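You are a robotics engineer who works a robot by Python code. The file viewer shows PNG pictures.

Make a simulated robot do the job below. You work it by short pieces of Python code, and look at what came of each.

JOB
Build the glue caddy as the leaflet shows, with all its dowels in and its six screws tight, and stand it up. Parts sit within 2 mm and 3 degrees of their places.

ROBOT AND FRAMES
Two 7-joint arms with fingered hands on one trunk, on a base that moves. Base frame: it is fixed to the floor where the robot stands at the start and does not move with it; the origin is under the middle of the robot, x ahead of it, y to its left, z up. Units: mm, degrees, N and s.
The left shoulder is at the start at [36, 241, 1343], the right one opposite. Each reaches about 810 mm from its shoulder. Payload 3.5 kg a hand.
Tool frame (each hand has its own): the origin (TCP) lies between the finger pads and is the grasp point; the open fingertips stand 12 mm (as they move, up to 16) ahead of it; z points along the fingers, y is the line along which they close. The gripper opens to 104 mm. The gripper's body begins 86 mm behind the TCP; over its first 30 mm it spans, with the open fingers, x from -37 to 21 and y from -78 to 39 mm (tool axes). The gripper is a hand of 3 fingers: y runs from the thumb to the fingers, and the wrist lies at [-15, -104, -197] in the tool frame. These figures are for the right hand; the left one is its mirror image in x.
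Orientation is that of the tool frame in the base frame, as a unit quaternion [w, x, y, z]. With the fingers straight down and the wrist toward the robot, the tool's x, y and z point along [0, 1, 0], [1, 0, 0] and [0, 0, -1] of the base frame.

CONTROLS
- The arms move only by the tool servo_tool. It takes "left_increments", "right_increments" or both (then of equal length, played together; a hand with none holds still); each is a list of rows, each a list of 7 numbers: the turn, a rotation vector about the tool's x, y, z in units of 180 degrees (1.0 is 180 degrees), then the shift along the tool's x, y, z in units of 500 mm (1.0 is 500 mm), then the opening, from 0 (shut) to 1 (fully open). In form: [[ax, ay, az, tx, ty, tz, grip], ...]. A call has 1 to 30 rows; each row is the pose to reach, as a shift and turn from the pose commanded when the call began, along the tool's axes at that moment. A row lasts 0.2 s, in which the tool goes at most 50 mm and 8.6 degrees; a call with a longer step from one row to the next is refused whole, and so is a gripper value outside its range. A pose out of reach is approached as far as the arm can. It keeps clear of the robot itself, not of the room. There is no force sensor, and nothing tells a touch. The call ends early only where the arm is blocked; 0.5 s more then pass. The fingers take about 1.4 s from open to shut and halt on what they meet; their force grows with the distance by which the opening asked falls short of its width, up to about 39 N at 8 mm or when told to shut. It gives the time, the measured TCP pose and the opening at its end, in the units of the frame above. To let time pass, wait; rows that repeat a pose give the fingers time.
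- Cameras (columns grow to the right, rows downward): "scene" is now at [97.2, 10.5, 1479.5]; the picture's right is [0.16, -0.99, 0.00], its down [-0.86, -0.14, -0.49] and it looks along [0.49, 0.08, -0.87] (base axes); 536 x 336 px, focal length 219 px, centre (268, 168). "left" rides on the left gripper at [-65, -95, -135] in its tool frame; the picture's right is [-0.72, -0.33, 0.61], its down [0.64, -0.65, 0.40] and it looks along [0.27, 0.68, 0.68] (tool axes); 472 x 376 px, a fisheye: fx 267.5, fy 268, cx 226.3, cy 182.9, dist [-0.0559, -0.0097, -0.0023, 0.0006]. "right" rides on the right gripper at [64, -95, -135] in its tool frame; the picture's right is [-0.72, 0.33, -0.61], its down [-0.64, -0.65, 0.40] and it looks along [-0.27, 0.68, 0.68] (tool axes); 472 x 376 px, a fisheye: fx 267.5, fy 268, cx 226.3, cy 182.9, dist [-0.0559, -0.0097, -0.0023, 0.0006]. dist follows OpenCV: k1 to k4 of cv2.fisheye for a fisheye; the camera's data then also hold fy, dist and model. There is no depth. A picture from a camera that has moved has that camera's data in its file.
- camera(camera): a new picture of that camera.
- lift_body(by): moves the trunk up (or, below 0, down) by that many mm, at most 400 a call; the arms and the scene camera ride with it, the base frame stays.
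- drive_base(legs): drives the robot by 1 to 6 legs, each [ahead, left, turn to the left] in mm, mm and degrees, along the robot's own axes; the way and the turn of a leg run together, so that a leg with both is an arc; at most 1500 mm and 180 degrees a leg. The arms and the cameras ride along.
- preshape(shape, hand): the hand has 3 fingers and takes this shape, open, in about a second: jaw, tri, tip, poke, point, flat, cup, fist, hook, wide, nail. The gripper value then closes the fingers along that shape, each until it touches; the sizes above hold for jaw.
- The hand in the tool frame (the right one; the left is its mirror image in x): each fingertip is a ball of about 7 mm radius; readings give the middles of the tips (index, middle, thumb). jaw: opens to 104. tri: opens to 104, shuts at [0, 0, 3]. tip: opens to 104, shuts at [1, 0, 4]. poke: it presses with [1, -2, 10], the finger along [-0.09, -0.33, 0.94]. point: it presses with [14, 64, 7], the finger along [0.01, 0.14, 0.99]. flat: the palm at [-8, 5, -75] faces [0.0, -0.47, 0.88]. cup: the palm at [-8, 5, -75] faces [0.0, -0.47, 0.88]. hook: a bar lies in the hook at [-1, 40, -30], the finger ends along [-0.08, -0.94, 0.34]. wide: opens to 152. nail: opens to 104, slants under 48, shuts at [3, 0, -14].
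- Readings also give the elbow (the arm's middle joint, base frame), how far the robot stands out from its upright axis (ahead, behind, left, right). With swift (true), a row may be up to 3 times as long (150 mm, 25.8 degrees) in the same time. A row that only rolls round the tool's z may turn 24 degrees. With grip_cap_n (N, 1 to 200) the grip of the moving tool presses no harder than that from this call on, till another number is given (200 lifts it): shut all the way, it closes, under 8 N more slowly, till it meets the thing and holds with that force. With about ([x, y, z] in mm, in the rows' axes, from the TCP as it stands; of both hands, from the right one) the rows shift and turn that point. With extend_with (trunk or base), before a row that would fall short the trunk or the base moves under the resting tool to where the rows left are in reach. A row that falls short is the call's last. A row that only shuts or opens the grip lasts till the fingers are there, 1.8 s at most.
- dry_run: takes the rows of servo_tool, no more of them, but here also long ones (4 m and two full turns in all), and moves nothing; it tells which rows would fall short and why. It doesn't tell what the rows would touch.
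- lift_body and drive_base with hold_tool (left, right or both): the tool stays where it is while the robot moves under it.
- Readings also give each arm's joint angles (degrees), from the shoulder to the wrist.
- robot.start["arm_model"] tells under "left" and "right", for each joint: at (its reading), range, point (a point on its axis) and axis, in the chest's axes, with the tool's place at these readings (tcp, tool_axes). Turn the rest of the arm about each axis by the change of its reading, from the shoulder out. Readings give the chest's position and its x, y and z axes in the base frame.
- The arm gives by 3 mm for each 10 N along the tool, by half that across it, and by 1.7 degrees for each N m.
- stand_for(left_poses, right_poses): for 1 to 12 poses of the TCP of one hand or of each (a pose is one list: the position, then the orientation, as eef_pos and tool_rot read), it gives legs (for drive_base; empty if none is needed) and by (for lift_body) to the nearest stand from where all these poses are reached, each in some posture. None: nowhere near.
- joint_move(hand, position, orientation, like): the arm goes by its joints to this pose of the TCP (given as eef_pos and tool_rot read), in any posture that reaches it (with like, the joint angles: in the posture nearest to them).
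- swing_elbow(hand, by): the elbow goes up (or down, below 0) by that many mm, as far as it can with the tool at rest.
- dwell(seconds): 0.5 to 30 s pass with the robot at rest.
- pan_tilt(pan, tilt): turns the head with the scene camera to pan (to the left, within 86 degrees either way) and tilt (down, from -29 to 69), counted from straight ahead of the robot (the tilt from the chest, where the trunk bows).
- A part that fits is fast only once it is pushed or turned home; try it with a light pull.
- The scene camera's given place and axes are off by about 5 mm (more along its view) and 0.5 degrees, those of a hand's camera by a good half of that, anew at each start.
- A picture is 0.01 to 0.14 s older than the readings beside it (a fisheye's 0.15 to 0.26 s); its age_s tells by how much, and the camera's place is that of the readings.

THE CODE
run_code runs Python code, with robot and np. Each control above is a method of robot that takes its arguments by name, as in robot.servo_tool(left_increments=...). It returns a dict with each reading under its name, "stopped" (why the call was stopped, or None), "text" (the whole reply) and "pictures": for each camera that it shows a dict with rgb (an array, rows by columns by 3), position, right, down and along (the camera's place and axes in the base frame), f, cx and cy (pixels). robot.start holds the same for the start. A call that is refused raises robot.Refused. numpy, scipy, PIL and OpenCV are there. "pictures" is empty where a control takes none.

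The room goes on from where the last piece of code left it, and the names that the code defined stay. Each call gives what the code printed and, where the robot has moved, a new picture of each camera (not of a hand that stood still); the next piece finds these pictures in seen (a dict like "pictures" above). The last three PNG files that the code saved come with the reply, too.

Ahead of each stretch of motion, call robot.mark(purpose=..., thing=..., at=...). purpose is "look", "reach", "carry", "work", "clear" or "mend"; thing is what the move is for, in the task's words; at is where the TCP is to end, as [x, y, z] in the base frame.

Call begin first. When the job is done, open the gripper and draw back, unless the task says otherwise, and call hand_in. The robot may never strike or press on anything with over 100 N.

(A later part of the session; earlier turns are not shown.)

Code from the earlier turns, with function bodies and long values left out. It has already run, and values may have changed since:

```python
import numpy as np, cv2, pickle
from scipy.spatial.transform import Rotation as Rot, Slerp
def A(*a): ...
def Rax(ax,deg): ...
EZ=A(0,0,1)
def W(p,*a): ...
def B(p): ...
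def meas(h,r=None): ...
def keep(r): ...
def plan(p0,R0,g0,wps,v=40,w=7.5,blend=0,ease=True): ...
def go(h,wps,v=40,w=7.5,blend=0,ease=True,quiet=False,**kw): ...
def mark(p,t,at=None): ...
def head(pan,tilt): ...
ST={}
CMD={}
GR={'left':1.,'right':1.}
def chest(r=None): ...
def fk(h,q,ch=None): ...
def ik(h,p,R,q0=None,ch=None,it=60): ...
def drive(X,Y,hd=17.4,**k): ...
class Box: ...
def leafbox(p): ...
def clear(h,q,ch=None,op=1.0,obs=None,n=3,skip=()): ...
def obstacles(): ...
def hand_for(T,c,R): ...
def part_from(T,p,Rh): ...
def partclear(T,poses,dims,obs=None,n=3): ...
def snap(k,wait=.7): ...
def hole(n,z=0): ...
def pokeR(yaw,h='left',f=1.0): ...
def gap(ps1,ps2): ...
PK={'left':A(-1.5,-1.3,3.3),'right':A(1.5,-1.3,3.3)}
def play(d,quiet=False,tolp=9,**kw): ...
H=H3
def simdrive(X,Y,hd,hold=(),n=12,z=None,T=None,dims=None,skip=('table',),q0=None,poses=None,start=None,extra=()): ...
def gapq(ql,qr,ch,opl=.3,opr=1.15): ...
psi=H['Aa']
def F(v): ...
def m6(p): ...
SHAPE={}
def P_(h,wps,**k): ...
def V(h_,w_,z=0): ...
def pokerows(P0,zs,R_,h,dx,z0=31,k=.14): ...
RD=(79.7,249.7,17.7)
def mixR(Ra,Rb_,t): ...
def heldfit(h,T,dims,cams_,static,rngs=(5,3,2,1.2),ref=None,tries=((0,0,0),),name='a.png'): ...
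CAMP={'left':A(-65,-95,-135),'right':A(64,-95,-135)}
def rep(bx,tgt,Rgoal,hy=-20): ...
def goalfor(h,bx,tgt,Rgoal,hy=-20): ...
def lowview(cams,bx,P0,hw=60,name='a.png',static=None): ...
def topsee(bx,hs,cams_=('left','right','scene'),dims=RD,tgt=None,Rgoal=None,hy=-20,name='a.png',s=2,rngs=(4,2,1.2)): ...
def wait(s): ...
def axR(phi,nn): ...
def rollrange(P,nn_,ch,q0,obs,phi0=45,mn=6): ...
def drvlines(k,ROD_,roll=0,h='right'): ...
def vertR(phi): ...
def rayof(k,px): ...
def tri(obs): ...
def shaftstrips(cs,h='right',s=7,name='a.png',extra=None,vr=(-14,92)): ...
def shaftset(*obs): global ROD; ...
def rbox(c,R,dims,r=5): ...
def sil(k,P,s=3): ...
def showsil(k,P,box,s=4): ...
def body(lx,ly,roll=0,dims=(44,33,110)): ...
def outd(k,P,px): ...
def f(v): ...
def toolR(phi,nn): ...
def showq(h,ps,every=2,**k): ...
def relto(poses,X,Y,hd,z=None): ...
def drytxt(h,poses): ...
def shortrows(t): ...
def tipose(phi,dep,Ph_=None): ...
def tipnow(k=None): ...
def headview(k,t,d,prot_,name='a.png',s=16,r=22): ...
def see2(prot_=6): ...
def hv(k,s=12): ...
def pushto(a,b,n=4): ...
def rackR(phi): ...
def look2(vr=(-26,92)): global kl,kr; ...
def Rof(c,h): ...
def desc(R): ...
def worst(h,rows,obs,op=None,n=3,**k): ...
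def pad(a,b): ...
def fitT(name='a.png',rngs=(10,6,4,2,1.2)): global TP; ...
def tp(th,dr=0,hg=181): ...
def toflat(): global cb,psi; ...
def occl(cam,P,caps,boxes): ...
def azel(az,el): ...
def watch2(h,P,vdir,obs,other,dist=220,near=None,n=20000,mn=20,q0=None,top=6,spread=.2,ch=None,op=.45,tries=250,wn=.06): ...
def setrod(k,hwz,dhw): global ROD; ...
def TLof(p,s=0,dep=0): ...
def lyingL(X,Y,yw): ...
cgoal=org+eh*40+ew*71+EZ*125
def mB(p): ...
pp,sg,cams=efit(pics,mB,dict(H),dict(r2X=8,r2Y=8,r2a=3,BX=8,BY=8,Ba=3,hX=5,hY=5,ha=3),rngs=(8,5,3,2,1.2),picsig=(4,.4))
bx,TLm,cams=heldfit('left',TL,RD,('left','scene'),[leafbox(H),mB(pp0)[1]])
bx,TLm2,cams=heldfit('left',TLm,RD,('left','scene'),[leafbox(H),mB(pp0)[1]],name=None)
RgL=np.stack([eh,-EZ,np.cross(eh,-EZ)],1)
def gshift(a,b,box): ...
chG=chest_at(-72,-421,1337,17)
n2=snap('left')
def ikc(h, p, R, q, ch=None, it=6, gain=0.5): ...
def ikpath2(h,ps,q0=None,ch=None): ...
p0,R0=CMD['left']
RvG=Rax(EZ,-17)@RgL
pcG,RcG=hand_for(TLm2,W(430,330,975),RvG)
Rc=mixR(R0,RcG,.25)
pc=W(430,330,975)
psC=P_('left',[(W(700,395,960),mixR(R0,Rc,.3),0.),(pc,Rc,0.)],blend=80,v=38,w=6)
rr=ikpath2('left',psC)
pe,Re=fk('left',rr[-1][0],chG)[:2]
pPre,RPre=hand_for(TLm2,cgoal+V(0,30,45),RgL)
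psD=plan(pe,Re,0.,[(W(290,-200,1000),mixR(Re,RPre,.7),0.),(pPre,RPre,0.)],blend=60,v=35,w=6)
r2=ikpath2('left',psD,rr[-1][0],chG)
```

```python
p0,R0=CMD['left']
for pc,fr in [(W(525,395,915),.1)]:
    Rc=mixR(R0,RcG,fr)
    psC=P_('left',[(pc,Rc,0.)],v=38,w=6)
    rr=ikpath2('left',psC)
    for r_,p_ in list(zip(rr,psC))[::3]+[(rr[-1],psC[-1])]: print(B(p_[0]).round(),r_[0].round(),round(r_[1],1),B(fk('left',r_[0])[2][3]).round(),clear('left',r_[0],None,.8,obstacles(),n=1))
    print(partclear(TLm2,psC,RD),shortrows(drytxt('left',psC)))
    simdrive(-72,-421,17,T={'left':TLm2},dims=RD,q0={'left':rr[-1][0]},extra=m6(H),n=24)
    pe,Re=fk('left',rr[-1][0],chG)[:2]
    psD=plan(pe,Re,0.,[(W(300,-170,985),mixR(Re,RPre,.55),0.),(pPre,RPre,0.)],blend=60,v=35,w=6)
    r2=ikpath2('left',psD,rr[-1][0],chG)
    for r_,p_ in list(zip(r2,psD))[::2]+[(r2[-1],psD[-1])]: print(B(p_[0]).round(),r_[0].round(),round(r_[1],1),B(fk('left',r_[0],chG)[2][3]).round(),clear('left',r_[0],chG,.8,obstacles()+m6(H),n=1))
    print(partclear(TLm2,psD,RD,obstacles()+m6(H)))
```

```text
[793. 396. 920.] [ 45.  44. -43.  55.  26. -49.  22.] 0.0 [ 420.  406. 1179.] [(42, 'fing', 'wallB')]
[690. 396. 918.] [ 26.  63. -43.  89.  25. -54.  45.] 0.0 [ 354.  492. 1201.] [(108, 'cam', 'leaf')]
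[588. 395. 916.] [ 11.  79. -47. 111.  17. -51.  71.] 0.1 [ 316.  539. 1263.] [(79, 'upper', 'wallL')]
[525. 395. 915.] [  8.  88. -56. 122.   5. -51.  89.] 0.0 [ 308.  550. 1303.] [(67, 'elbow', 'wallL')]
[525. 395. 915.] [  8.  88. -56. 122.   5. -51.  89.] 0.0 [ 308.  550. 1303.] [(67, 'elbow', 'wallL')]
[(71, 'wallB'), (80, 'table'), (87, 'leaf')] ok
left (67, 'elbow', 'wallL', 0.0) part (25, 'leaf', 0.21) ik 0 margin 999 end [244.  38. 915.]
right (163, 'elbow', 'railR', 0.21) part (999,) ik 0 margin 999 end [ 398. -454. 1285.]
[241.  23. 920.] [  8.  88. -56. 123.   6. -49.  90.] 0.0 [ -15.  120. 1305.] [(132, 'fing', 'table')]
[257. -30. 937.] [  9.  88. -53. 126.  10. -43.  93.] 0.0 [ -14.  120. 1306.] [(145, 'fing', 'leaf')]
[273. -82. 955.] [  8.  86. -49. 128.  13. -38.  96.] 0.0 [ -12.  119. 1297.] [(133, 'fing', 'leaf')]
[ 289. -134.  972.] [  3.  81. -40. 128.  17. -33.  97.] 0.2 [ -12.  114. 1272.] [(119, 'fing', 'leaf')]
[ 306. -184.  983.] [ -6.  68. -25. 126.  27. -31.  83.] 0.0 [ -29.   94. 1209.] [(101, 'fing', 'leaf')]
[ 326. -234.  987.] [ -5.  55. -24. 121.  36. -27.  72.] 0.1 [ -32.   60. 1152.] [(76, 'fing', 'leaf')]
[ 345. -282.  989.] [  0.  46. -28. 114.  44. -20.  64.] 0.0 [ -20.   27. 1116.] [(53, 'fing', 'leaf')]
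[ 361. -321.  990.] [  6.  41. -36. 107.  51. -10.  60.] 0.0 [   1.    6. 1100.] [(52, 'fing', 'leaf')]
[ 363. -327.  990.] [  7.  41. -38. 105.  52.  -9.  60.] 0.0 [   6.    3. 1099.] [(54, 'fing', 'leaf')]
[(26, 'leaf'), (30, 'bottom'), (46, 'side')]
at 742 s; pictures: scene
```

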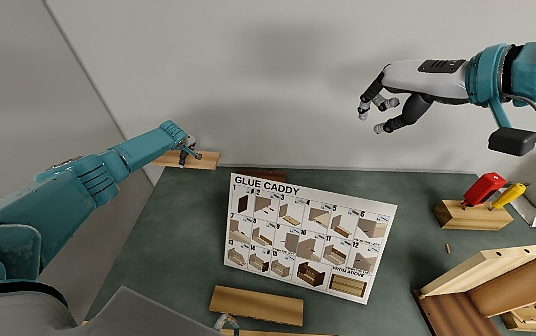

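```python
pc=W(500,410,925); Rc=mixR(R0,RcG,.2)
psC=P_('left',[(pc,Rc,0.)],v=38,w=6)
rr=ikpath2('left',psC); print(rr[-1][0].round(),worst('left',psC,obstacles()))
print(partclear(TLm2,psC,RD),shortrows(drytxt('left',psC)))
m_=simdrive(-72,-421,17,T={'left':TLm2},dims=RD,q0={'left':rr[-1][0]},extra=m6(H),n=24)
assert m_>45 and shortrows(drytxt('left',psC))=='ok'
mark('carry','left rail',cgoal)
r=play({'left':psC})
print(ST['r']['left_fingertips'])
n3=snap('left'); print(gshift(n2,n3,(385,85,425,135)))
simdrive(-72,-421,17,T={'left':TLm2},dims=RD,extra=m6(H),n=24)
```

```text
[ 15.  97. -70. 122.  -6. -35. 108.] (np.float64(0.1), 22, [(61, 'elbow', 'wallL'), (64, 'upper', 'wallL'), (66, 'fing', 'wallB')])
[(70, 'table'), (70, 'wallB'), (104, 'leaf')] ok
left (60, 'elbow', 'wallL', 0.0) part (65, 'leaf', 0.21) ik 0 margin 999 end [216.  45. 925.]
right (163, 'elbow', 'railR', 0.21) part (999,) ik 0 margin 999 end [ 398. -454. 1285.]
left bench [501.35 410.67 929.3 ] off [1.35 0.67 4.3 ] ang [ 0.01  0.03 -0.03] open 73.0 q [7.7, 98.5, -63.4, 122.7, -6.1, -35.1, 109.1] elbow [ 301.  552. 1355.]
t 744.6 robot bench [89.89 47.07] head 0.2 chest z 1336.6 stopped None
[[-6.2, 44.4, 4.3], [9.4, 44.2, 3.9], [0.1, -43.8, 2.7]]
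(array([1.28, 4.11], dtype=float32), 0.931)
left (61, 'elbow', 'wallL', 0.0) part (67, 'leaf', 0.21) ik 0 margin 999 end [216.  47. 929.]
right (164, 'elbow', 'railR', 0.21) part (999,) ik 0 margin 999 end [ 397. -454. 1285.]
at 745 s; pictures: scene, left
```

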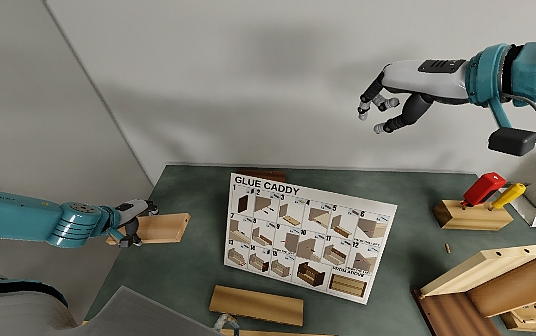

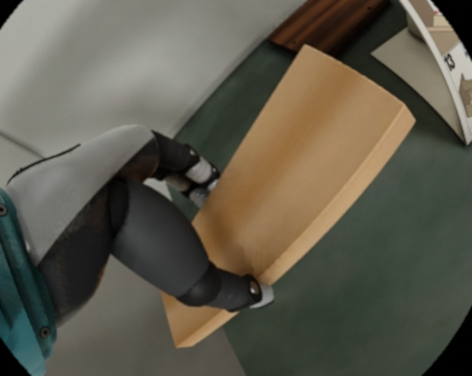

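```python
mark('carry','left rail',cgoal)
drive(-72,-421,17)
head(0,62)
bx,TLm3,cams=heldfit('left',TLm,RD,('left','scene'),[leafbox(H),mB(pp)[3]]+m6(H))
print(ST['r']['left_fingertips'])
```

```text
left bench [216.8   42.41 928.8 ] off [0. 0. 0.] ang [0. 0. 0.] open 70.5 q [7.7, 98.5, -63.3, 122.6, -5.8, -34.9, 108.9] elbow [ -17.  121. 1360.]
right bench [ 393.78 -460.95 1283.9 ] off [0. 0. 0.] ang [0. 0. 0.] open 18.4 q [73.5, 32.7, -46.2, 113.0, 72.9, -69.2, 3.2] elbow [ 214. -811. 1266.]
t 747.9 robot bench [ -71.8  -419.73] head 16.3 chest z 1336.6 stopped None
score [  0.77 716.  ]
hand in part [-0.09  0.66 -4.85] rot [-0.49  0.05  0.44] open 70.6
[[-6.2, 44.4, 4.3], [9.4, 44.2, 3.9], [-1.2, -42.8, 3.2]]
at 749 s; pictures: scene, right, left, a.png
```

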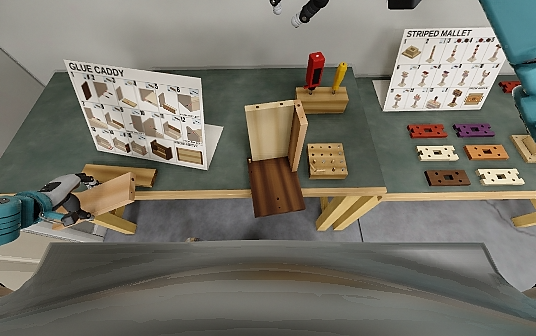

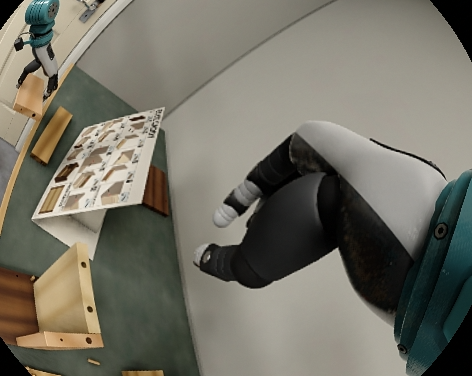

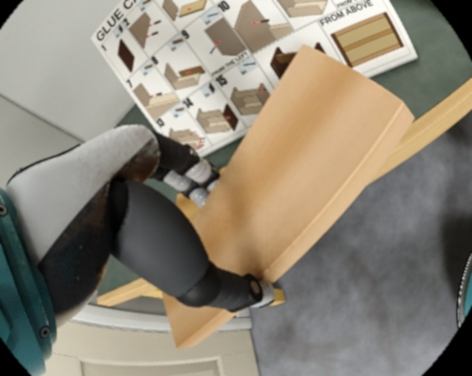

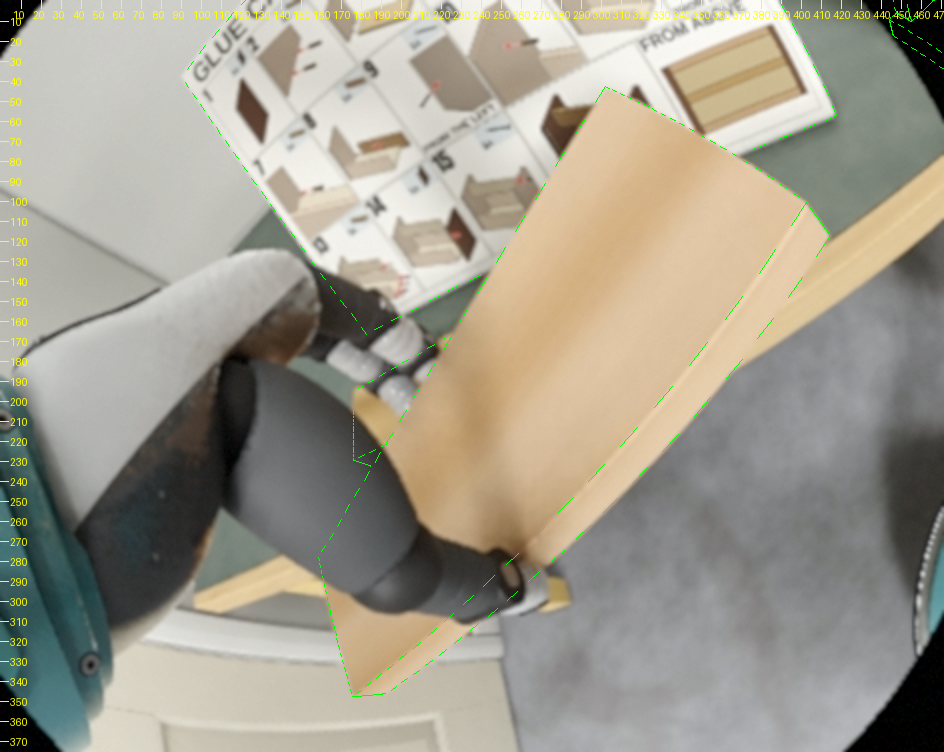

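```python
TLc=TLm3
pPre,RPre=hand_for(TLc,cgoal+V(0,22,36),RgL)
pe,Re=CMD['left']
psD=P_('left',[(W(290,-170,985),mixR(Re,RPre,.55),0.),(pPre,RPre,0.)],blend=60,v=35,w=6)
r2=ikpath2('left',psD)
for r_,p_ in list(zip(r2,psD))[::3]+[(r2[-1],psD[-1])]: print(B(p_[0]).round(),r_[0].round(),round(r_[1],1),B(fk('left',r_[0])[2][3]).round(),clear('left',r_[0],None,.8,obstacles()+m6(H),n=1))
print(partclear(TLc,psD,RD,obstacles()+m6(H)),shortrows(drytxt('left',psD)))
RpR=pokeR(psi+45,'right'); topG=hole('rL',249.7)
pH=topG+EZ*80-RpR@PK['right']
psR=P_('right',[(pH,RpR,1.)],v=20,w=5); print(len(psD),len(psR))
rr=showq('right',psR,every=4); print(worst('right',psR,obstacles()+m6(H)),shortrows(drytxt('right',psR)))
a_,b_=pad(psD,psR); print(gap(a_,b_) if False else '')
print('cam',F(pH+RpR@CAMP['right']-hole('rL')) if isinstance(CAMP,dict) else CAMP)
print(gapq(r2[-1][0],rr[-1][0],chest(),.8,.3))
```

```text
[222.  28. 933.] [ 17.  98. -70. 124.  -3. -34. 107.] 0.1 [ -22.  122. 1352.] [(146, 'fing', 'table')]
[252. -59. 956.] [ 17.  94. -65. 127.   0. -28. 112.] 0.0 [ -15.  122. 1336.] [(155, 'fing', 'leaf')]
[ 282. -145.  977.] [ -1.  85. -40. 128.   5. -24. 113.] 0.1 [  -9.  118. 1287.] [(125, 'fing', 'leaf')]
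[ 317. -230.  983.] [ -9.  56. -22. 122.  35. -25.  73.] 0.0 [ -38.   65. 1158.] [(82, 'fing', 'leaf')]
[ 354. -313.  980.] [  2.  41. -32. 109.  46. -15.  62.] 0.1 [  -9.    6. 1098.] [(50, 'fing', 'leaf')]
[ 365. -337.  979.] [  6.  38. -37. 104.  49.  -9.  60.] 0.0 [   6.   -8. 1090.] [(50, 'fing', 'bottom')]
[(22, 'bottom'), (29, 'leaf'), (36, 'side')] ok
15 11
0 [ 394. -456. 1277.] [ 73.  32. -47. 114.  72. -69.   5.] 0.1 30 [ 213. -810. 1263.]
4 [ 392. -414. 1220.] [ 67.  27. -52. 113.  62. -65.  13.] 0.0 31 [ 215. -784. 1230.]
8 [ 390. -372. 1163.] [ 61.  21. -56. 109.  52. -62.  19.] 0.0 35 [ 212. -754. 1197.]
10 [ 389. -363. 1151.] [ 60.  20. -57. 108.  51. -61.  20.] 0.0 36 [ 210. -747. 1190.]
(np.float64(0.2), 30, [(82, 'thumb', 'bottom'), (108, 'thumb', 'railR'), (119, 'fing', 'bottom')]) ok

cam [132.6  -60.88 434.37]
[(156, 'palm', 'thumb'), (160, 'cam', 'thumb'), (162, 'palm', 'fing')]
at 749 s; pictures: scene
```

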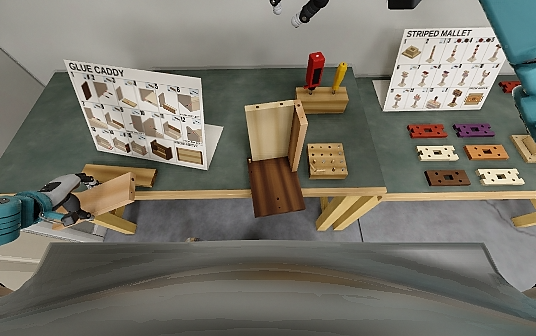

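```python
r=robot.preshape(shape='poke',hand='right'); keep(r); GR['right']=1.0; SHAPE['right']='poke'
psR=P_('right',[(pH,RpR,1.)],v=14,w=5)
a_,b_=pad(psD,psR)
mark('carry','left rail',pPre)
r=play({'left':a_,'right':b_},grip_cap_n=200)
bx,TLc,cams=heldfit('left',TLc,RD,('left','right','scene'),m6(H),ref=TLm)
tgt=hole('rL'); lo=rep(bx,tgt,RgL)
```

```text
left bench [ 364.06 -337.41  977.3 ] off [-0.64 -0.48 -1.34] ang [-0.08  0.01  0.05] open 70.7 q [12.4, 43.5, -47.5, 104.0, -5.8, -5.6, 121.0] elbow [  30.   10. 1109.]
right bench [ 389.43 -362.13 1152.1 ] off [0.28 1.22 0.71] ang [-0.09  0.    0.3 ] open 0.0 q [59.5, 19.9, -56.8, 107.5, 51.0, -61.2, 19.6] elbow [ 211. -746. 1188.]
t 754.3 robot bench [ -71.89 -420.02] head 16.3 chest z 1336.6 stopped None
score [  0.78 877.  ]
hand in part [ 1.85 -2.92 -3.12] rot [0.65 0.27 0.82] open 70.7
hole - dowel foot (h,w,z) [-0.36 25.83 31.05] turn (h,w,z) [-1.07  0.4   0.26]
at 754 s; pictures: scene, right, left, a.png
```

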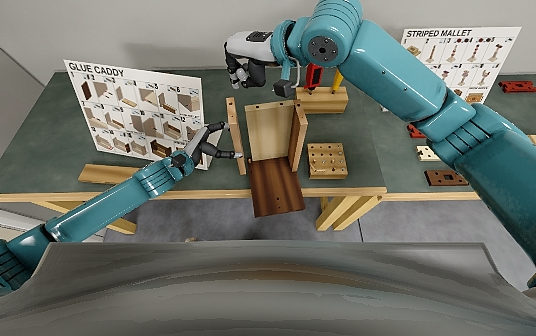

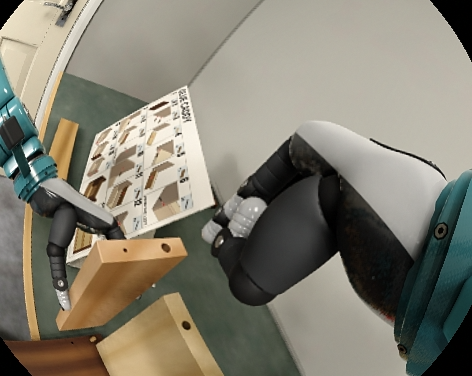

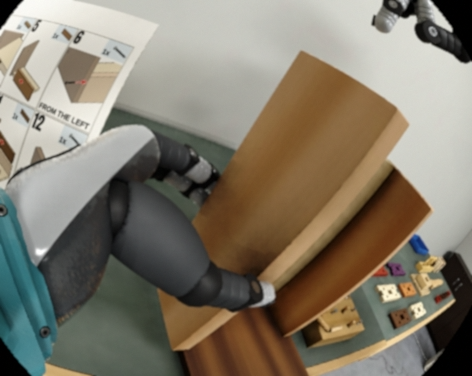

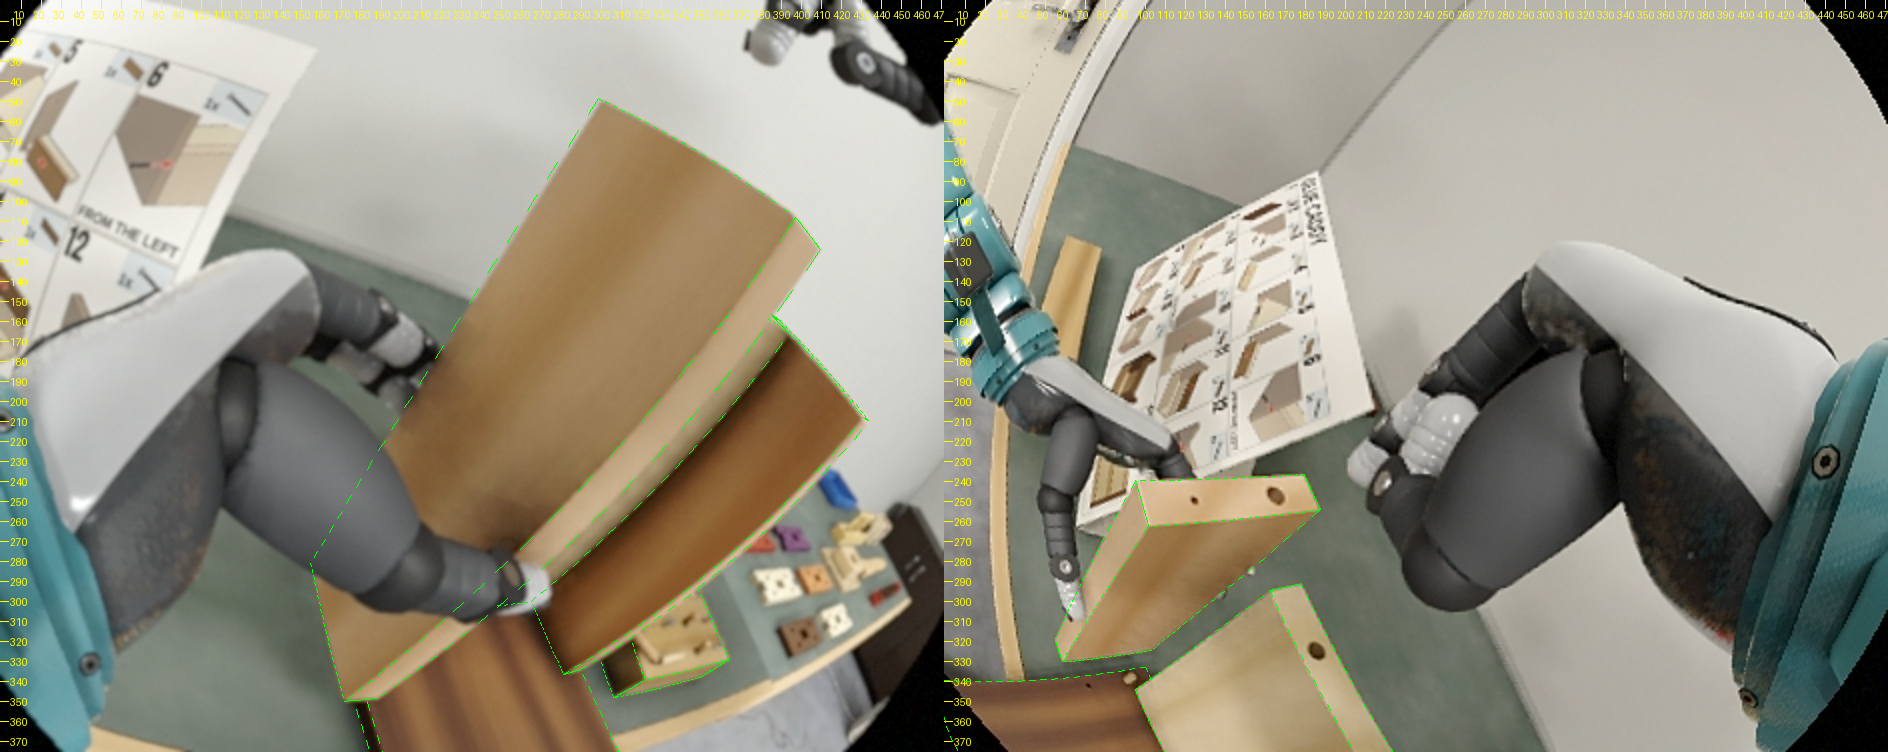

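```python
p_,R_=goalfor('left',bx,tgt+V(0,1.0,22),RgL)
mark('carry','left rail',p_)
go('left',[(p_,R_,0.)],v=10)
bx,TLc,cams=heldfit('left',TLc,RD,('left','right','scene'),m6(H),ref=TLm,name=None)
lo=rep(bx,tgt,RgL); lowview(cams,bx,tgt+V(25,0,10),hw=70)
top=bx.c+bx.R@A(-20,-124.85,0); print('top',F(top-tgt))
```

```text
left bench [ 367.94 -361.15  969.2 ] off [ 1.28 -1.95 -0.2 ] ang [-0.1   0.1   0.38] open 70.5 q [12.3, 38.5, -47.5, 101.0, -7.1, -5.3, 119.2] elbow [  31.  -12. 1092.]
t 755.7 robot bench [ -71.89 -420.02] head 16.3 chest z 1336.6 stopped None
score [  0.74 833.  ]
hand in part [ 0.34 -2.66 -1.04] rot [ 0.75 -0.28  0.8 ] open 70.5
hole - dowel foot (h,w,z) [-0.01  1.51 23.37] turn (h,w,z) [-0.1   0.06 -0.21]
top [ -0.29   1.09 273.07]
at 756 s; pictures: scene, left, a.png
```

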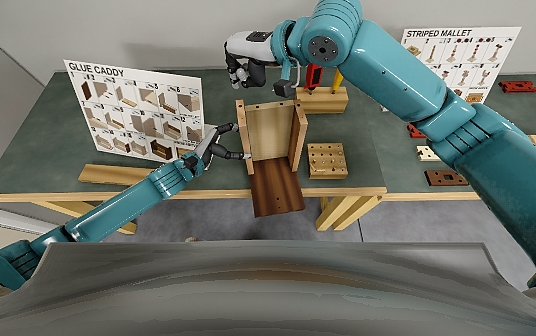

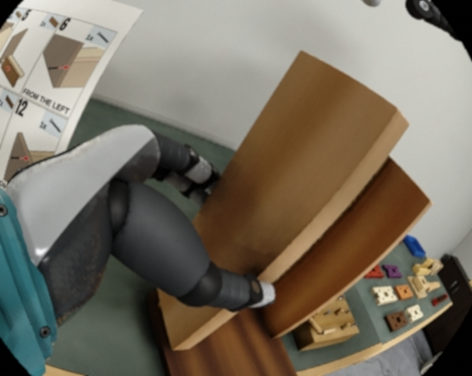

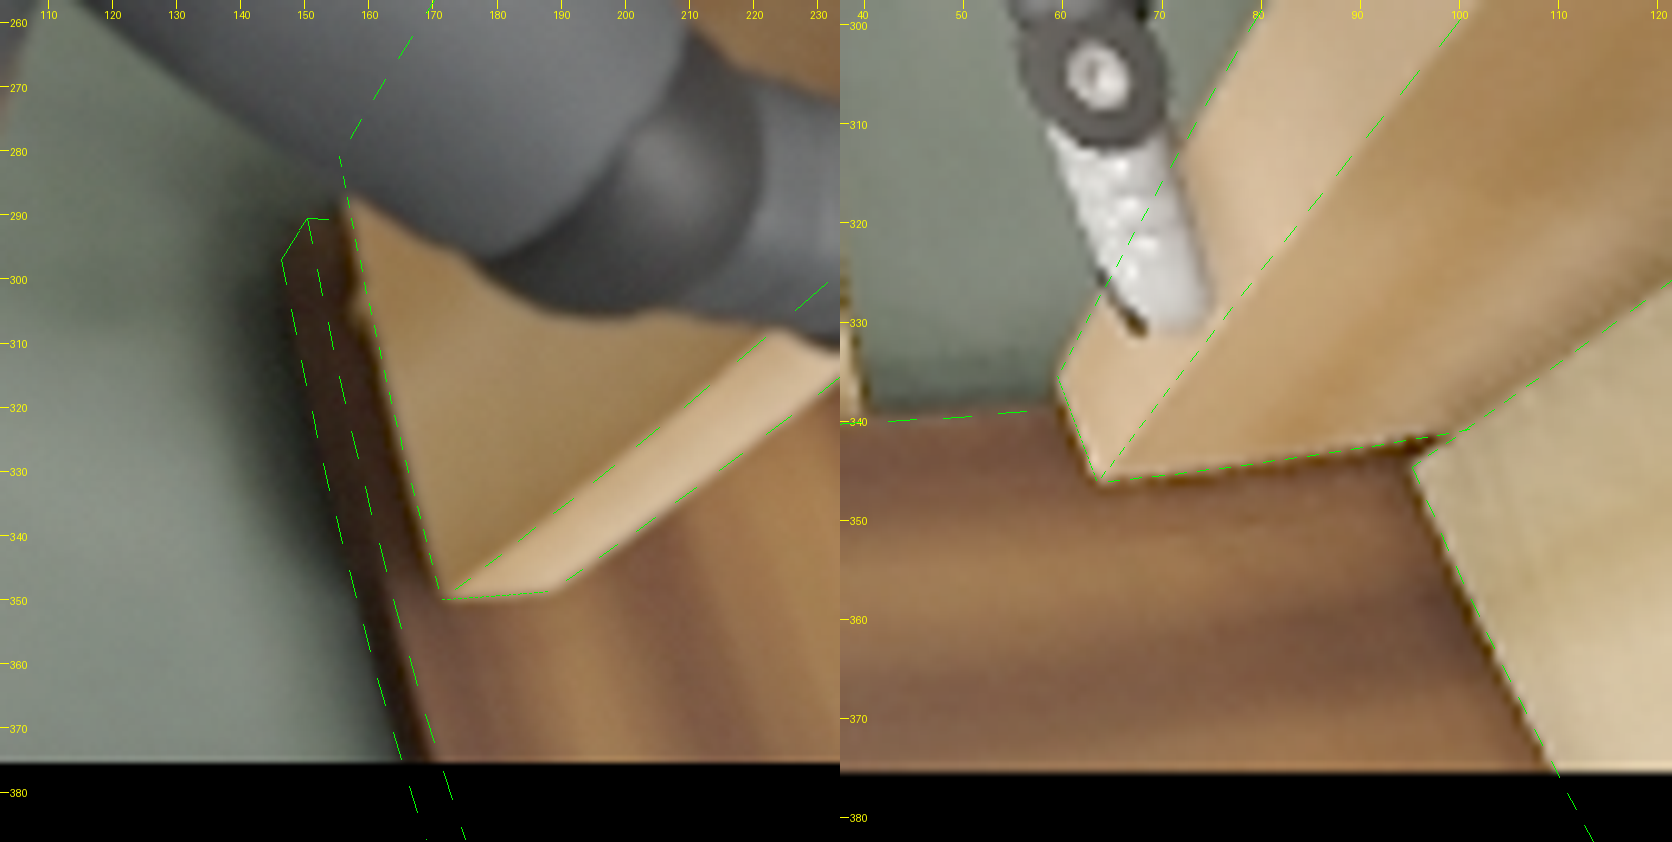

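```python
p1,R1=goalfor('left',bx,tgt+V(0,-.3,21),RgL)
mark('carry','left rail',p1-EZ*12)
r=play({'left':[(p1,R1,0.),(p1-EZ*3,R1,0.),(p1-EZ*6,R1,0.),(p1-EZ*9,R1,0.),(p1-EZ*11,R1,0.)]})
bx,TLc,cams=heldfit('left',TLc,RD,('left','right','scene'),m6(H),ref=TLm,name=None)
lo=rep(bx,tgt,RgL); lowview(cams,bx,tgt+V(25,0,10),hw=70)
top=bx.c+bx.R@A(-20,-124.85,0); print('top',F(top-tgt),'lag',F(meas('left')[0]-CMD['left'][0]))
```

```text
left bench [ 368.12 -360.58  959.8 ] off [1.38 0.3  3.79] ang [-0.21 -0.09  0.07] open 69.5 q [11.4, 37.0, -46.7, 98.6, -7.7, -3.3, 118.4] elbow [  26.  -17. 1087.]
t 757.0 robot bench [ -71.89 -420.02] head 16.3 chest z 1336.7 stopped None
score [  0.75 805.  ]
hand in part [ 0.19 -2.43 -2.63] rot [ 1.03 -0.29  1.06] open 69.5
hole - dowel foot (h,w,z) [-0.04  0.52 14.18] turn (h,w,z) [-0.14  0.1  -0.32]
top [ -0.46  -0.09 263.88] lag [-1.41  0.1   3.79]
at 757 s; pictures: scene, left, a.png
```

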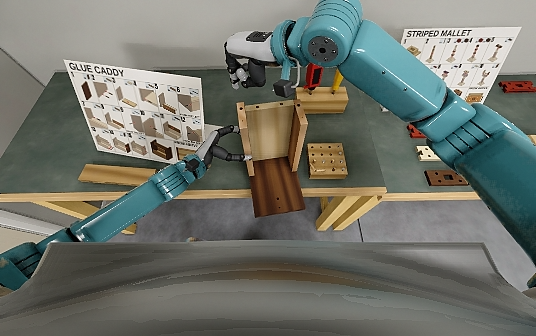

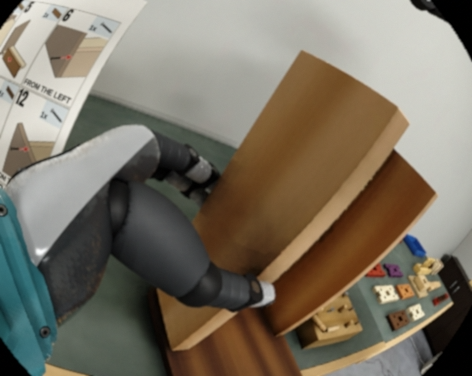

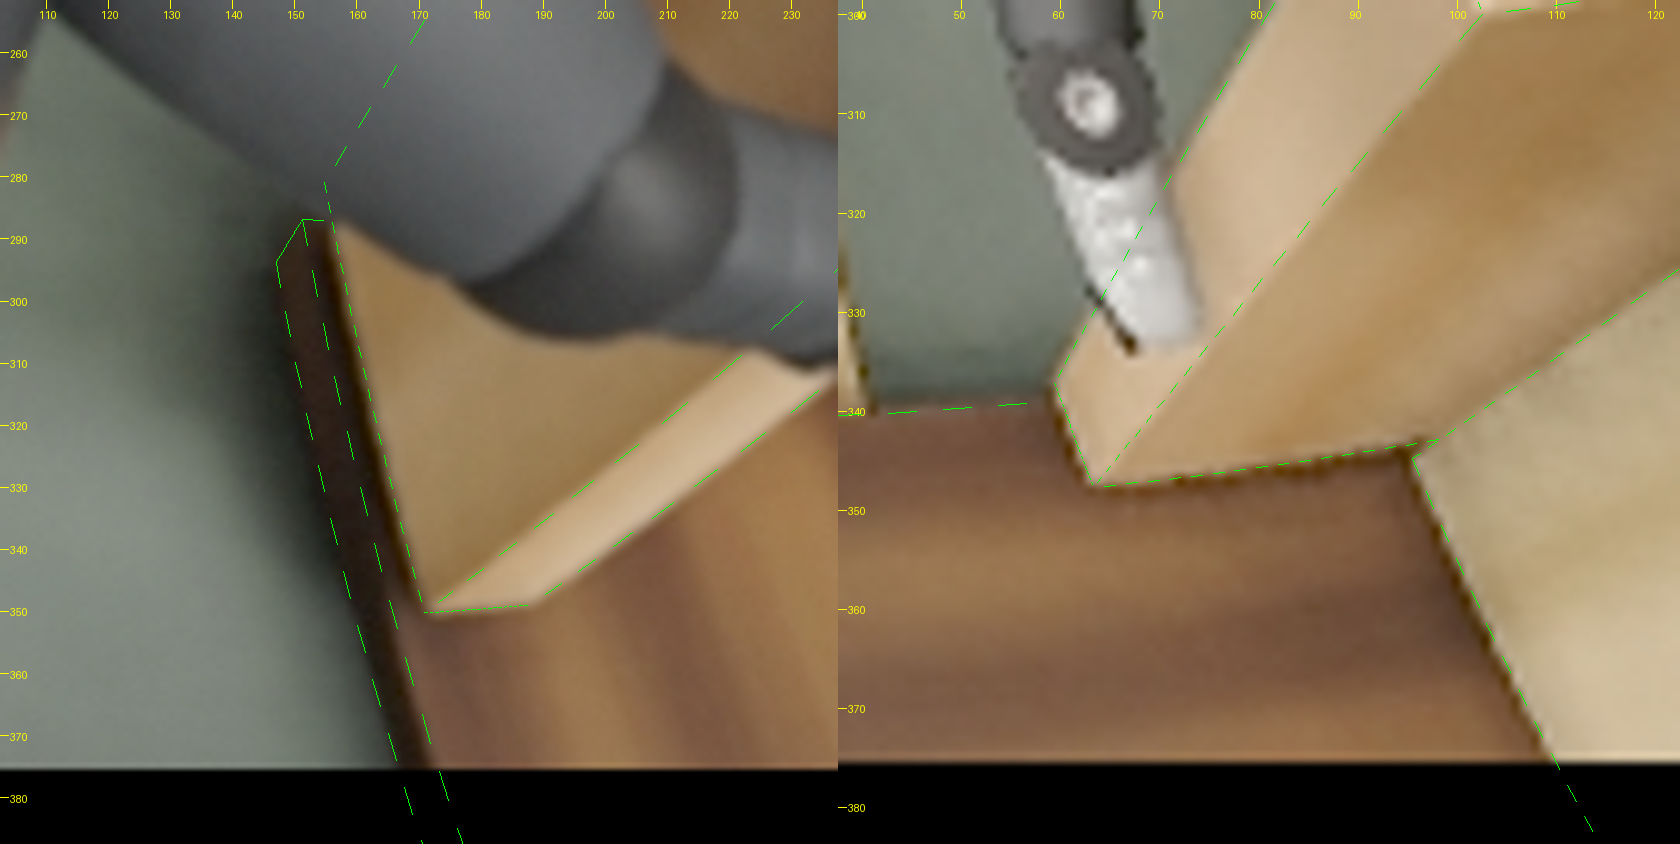

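```python
mark('reach','left rail',top)
pT=top+EZ*11-RpR@PK['right']
go('right',[(pT,RpR,1.)],v=22)
bx,top,cams=topsee(bx,('right',),tgt=tgt,Rgoal=RgL,s=1.8)
```

```text
right bench [ 388.18 -361.11 1097.2 ] off [-1.44  2.26  0.62] ang [-0.09  0.    0.3 ] open 0.0 q [53.5, 20.4, -59.4, 105.1, 46.7, -55.0, 17.0] elbow [ 191. -745. 1162.]
t 759.2 robot bench [ -71.8  -420.05] head 16.3 chest z 1336.6 stopped None
score [  0.7 832. ]
hole - dowel foot (h,w,z) [-0.16  0.49 14.06] turn (h,w,z) [-0.21  0.06 -0.31]
top [ 19.58  70.59 263.76]
right ball-top [-0.7   4.3  11.19] read [ 0.45  4.57 12.17] lag [-0.69  3.99  0.06] enc lag [1.1  2.45 0.62]
at 760 s; pictures: scene, right, a.png
```

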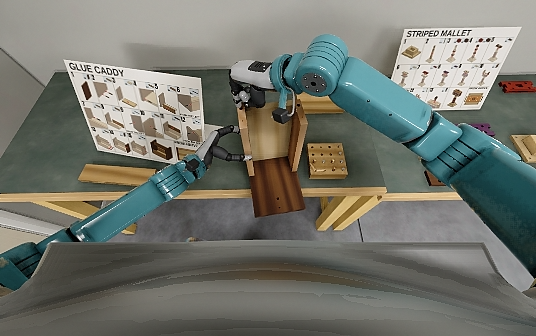

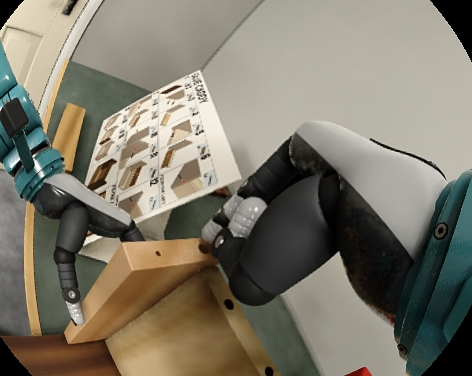

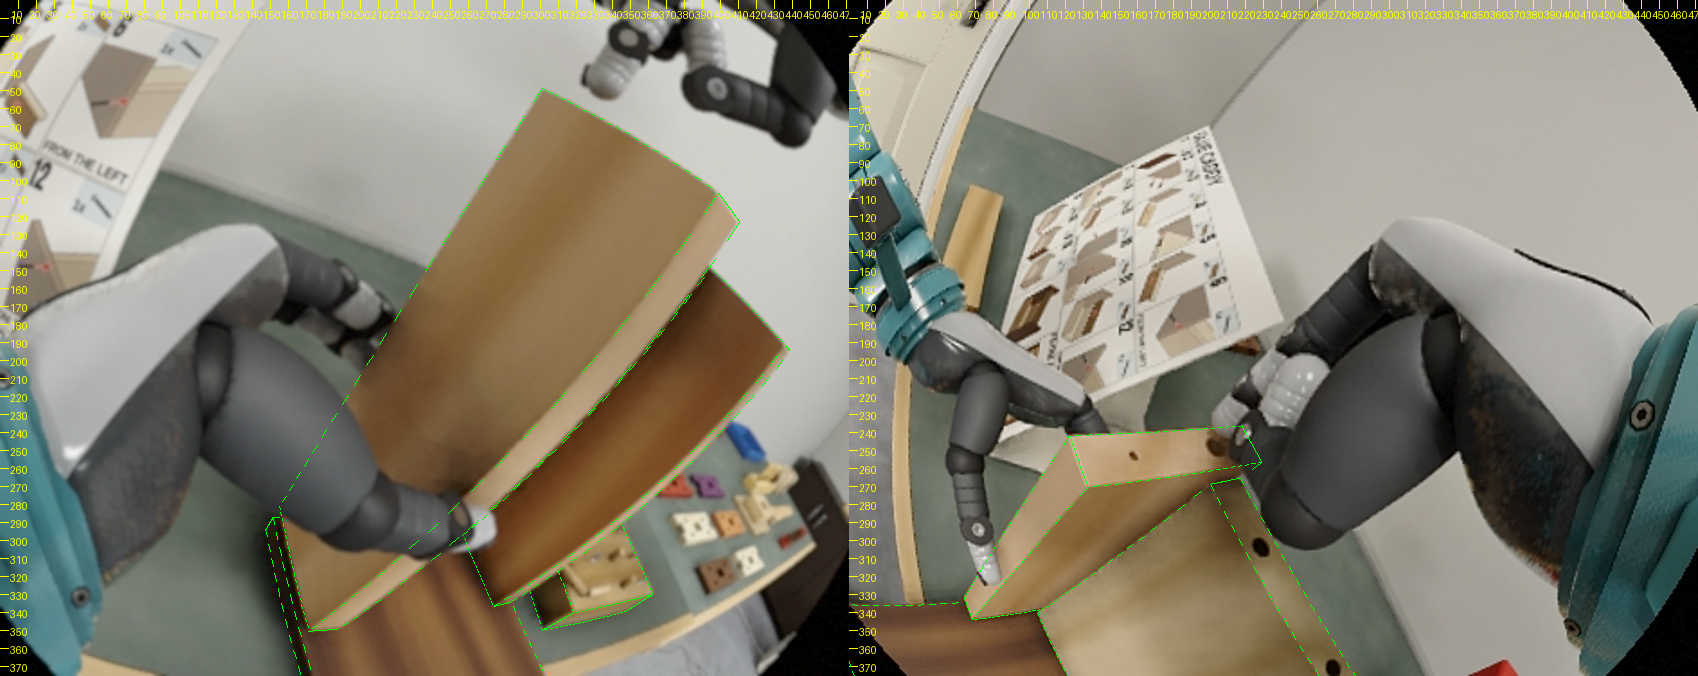

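```python
mark('work','left rail',top-EZ*14)
pL0,RL0=CMD['left']; dxR=V(.3,-4.2,0); top0=top.copy()
zs=[9,5,1,-3,-7,-11]
b_=pokerows(top0,zs,RpR,'right',dxR,z0=6.5,k=.1)
a_=[(pL0-EZ*d,RL0,0.) for d in (0,0,0,0,1,2)]
r=play({'left':a_,'right':b_},tolp=30)
bx,top,cams=topsee(bx,('right',),tgt=tgt,Rgoal=RgL,s=1.8)
print('left lag',F(meas('left')[0]-CMD['left'][0]))
```

```text
left bench [ 366.55 -361.24  953.4 ] off [-0.19 -0.36 -0.61] ang [-0.08 -0.    0.22] open 65.5 q [11.4, 36.7, -46.8, 97.7, -7.8, -2.9, 118.2] elbow [  26.  -19. 1085.]
right bench [ 389.8  -366.64 1085.2 ] off [ 0.94  2.63 10.75] ang [ 0.88 -0.42  0.61] open 0.0 q [51.6, 21.8, -59.5, 104.8, 46.9, -51.8, 15.2] elbow [ 188. -754. 1160.]
t 761.4 robot bench [ -71.8  -420.05] head 16.3 chest z 1337.0 stopped None
score [  0.65 827.  ]
hole - dowel foot (h,w,z) [0.23 0.29 9.69] turn (h,w,z) [-0.31  0.23 -0.59]
top [ 19.24  69.93 259.38]
right ball-top [-0.18 -1.13  3.35] read [-0.6  -0.95  4.28] lag [-2.08  3.58  9.94] enc lag [-1.3   2.47 10.75]
left lag [ 0.24 -0.33 -0.61]
at 762 s; pictures: scene, right, left, a.png
```

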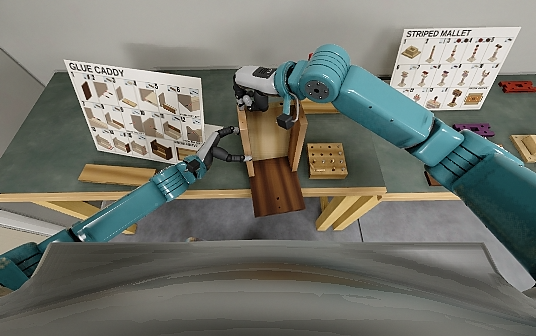

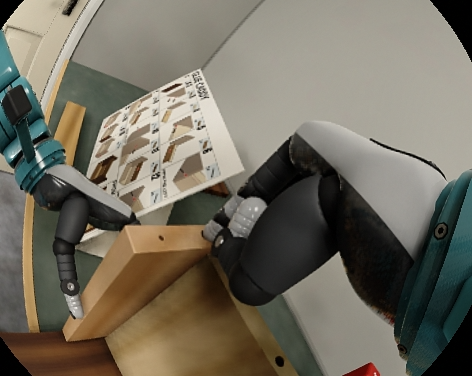

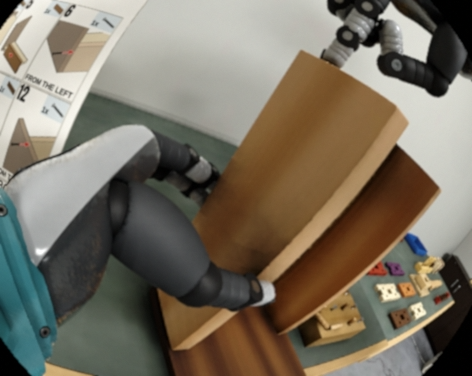

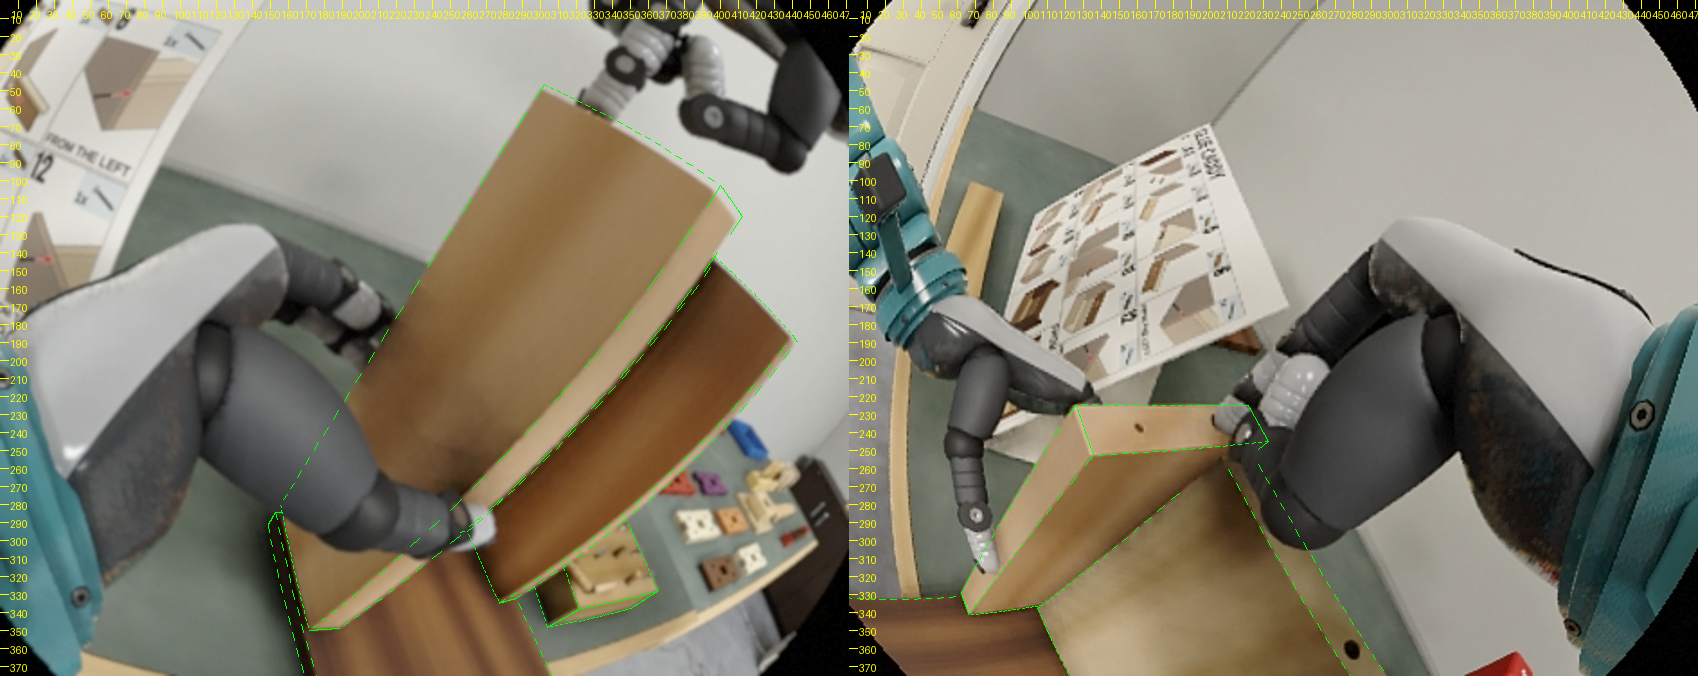

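```python
pL0,RL0=CMD['left']
zs=[-14,-17,-20,-23,-26]
b_=pokerows(top0,zs,RpR,'right',dxR+V(0,1,0),z0=6.5,k=.07)
a_=[(pL0-EZ*d,RL0,0.) for d in (2,4,6,8,9)]
r=play({'left':a_,'right':b_},tolp=30)
bx=Box('A',*part_from(TLc,*meas('left')),RD)
bx,top,cams=topsee(bx,('right',),tgt=tgt,Rgoal=RgL,s=1.8,rngs=(5,3,2,1.2))
print('left lag',F(meas('left')[0]-CMD['left'][0]))
```

```text
left bench [ 366.53 -360.29  947.  ] off [-0.21  0.59  1.99] ang [-0.2  -0.11  0.21] open 65.5 q [11.0, 35.8, -46.3, 96.0, -8.1, -1.4, 117.7] elbow [  28.  -25. 1087.]
right bench [ 389.92 -366.26 1077.7 ] off [ 1.52  2.44 18.25] ang [ 1.4  -1.17  0.39] open 0.0 q [50.5, 21.8, -59.7, 104.4, 45.8, -50.2, 14.8] elbow [ 182. -752. 1149.]
t 763.2 robot bench [ -71.89 -420.02] head 16.3 chest z 1337.6 stopped None
score [  0.69 830.  ]
hole - dowel foot (h,w,z) [-0.05  0.79  2.97] turn (h,w,z) [-0.07  0.03 -0.31]
top [ 19.84  71.51 252.67]
right ball-top [-0.32 -1.54  3.88] read [-0.73 -1.36  4.81] lag [-1.94  4.09 18.74] enc lag [-1.85  2.2  18.25]
left lag [0.12 0.61 1.99]
at 763 s; pictures: scene, right, left, a.png
```

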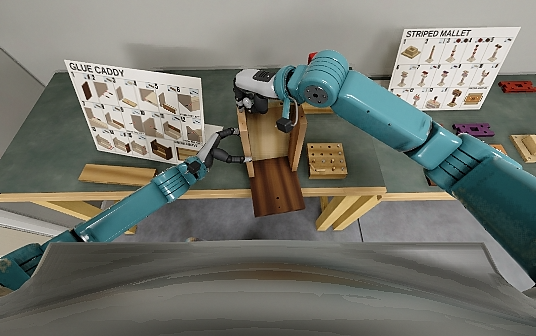

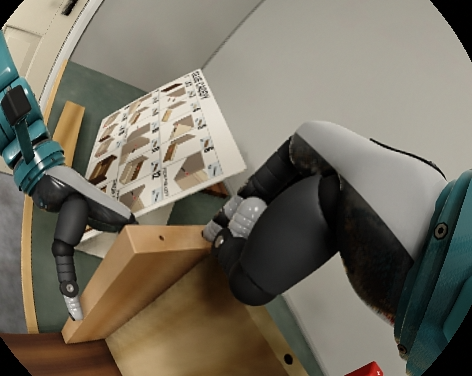

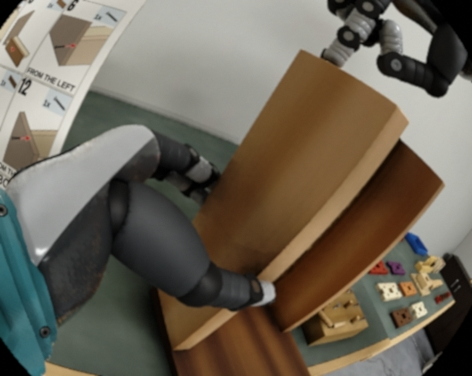

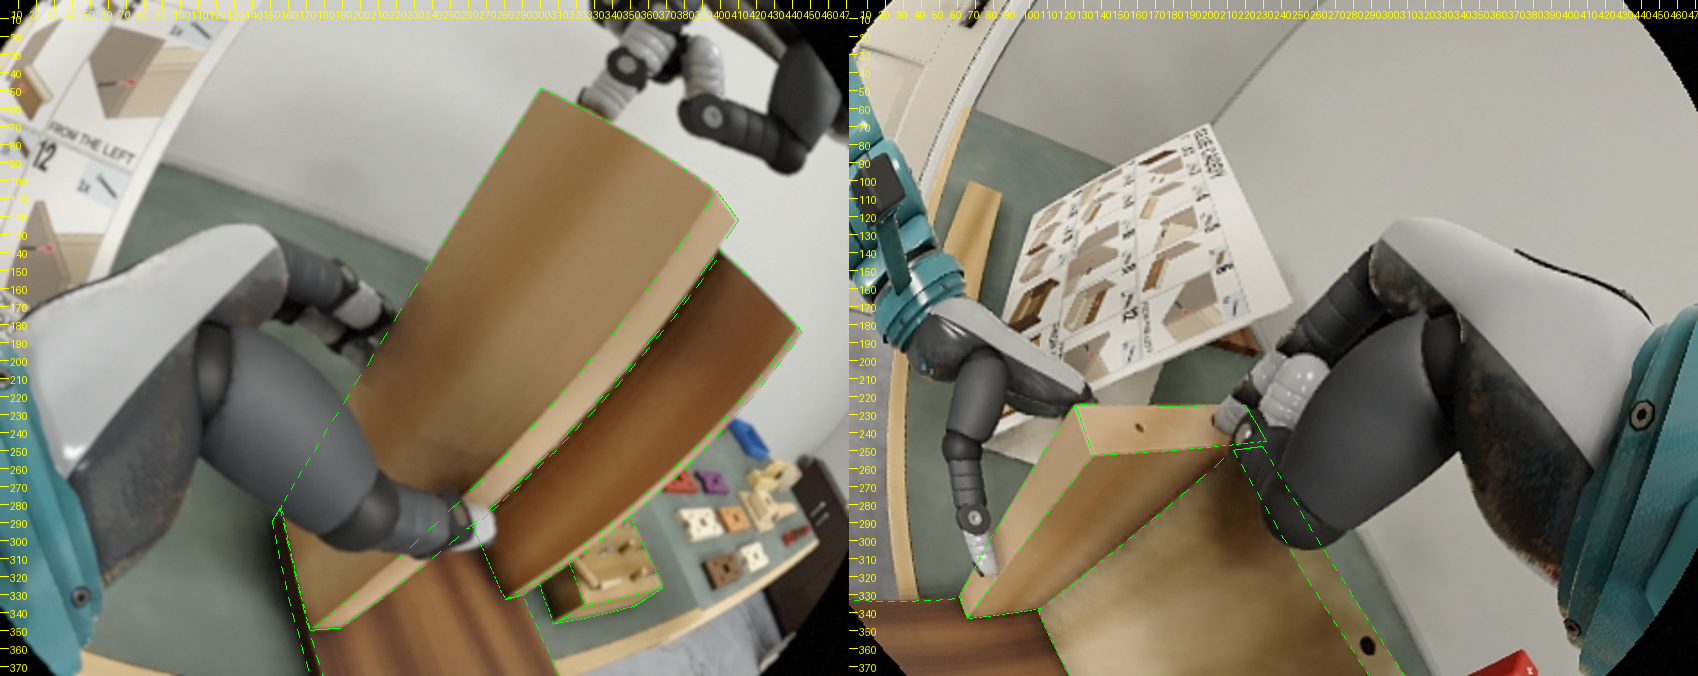

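```python
pL0,RL0=CMD['left']
b_=pokerows(top0,[-28,-30,-30],RpR,'right',dxR+V(0,1,0),z0=6.5,k=.07)
a_=[(pL0-EZ*d,RL0,0.) for d in (1,2,2)]
r=play({'left':a_,'right':b_},tolp=30)
bx=Box('A',*part_from(TLc,*meas('left')),RD)
bx,top,cams=topsee(bx,('right',),tgt=tgt,Rgoal=RgL,s=1.8,rngs=(5,3,2,1.2),name=None)
lowview(cams,bx,tgt+V(25,0,5),hw=55)
print('left lag',F(meas('left')[0]-CMD['left'][0]))
```

```text
left bench [ 366.08 -361.41  946.2 ] off [-0.66 -0.53  3.19] ang [-0.2  -0.11  0.21] open 65.5 q [10.8, 35.6, -46.2, 95.6, -8.2, -1.0, 117.6] elbow [  27.  -23. 1084.]
right bench [ 389.69 -366.3  1075.6 ] off [ 1.47  2.62 20.15] ang [ 1.62 -1.27  0.37] open 0.0 q [50.0, 22.0, -59.8, 104.4, 45.5, -49.6, 14.6] elbow [ 178. -754. 1150.]
t 764.3 robot bench [ -71.8  -420.05] head 16.3 chest z 1337.5 stopped None
score [  0.7 828. ]
hole - dowel foot (h,w,z) [-0.03  0.56  1.33] turn (h,w,z) [-0.01 -0.01 -0.37]
top [ 20.03  71.52 251.03]
right ball-top [ 0.05 -1.74  3.36] read [-0.35 -1.57  4.3 ] lag [-1.58  4.09 20.58] enc lag [-1.83  2.39 20.15]
left lag [ 0.73 -0.43  3.19]
at 764 s; pictures: scene, a.png
```

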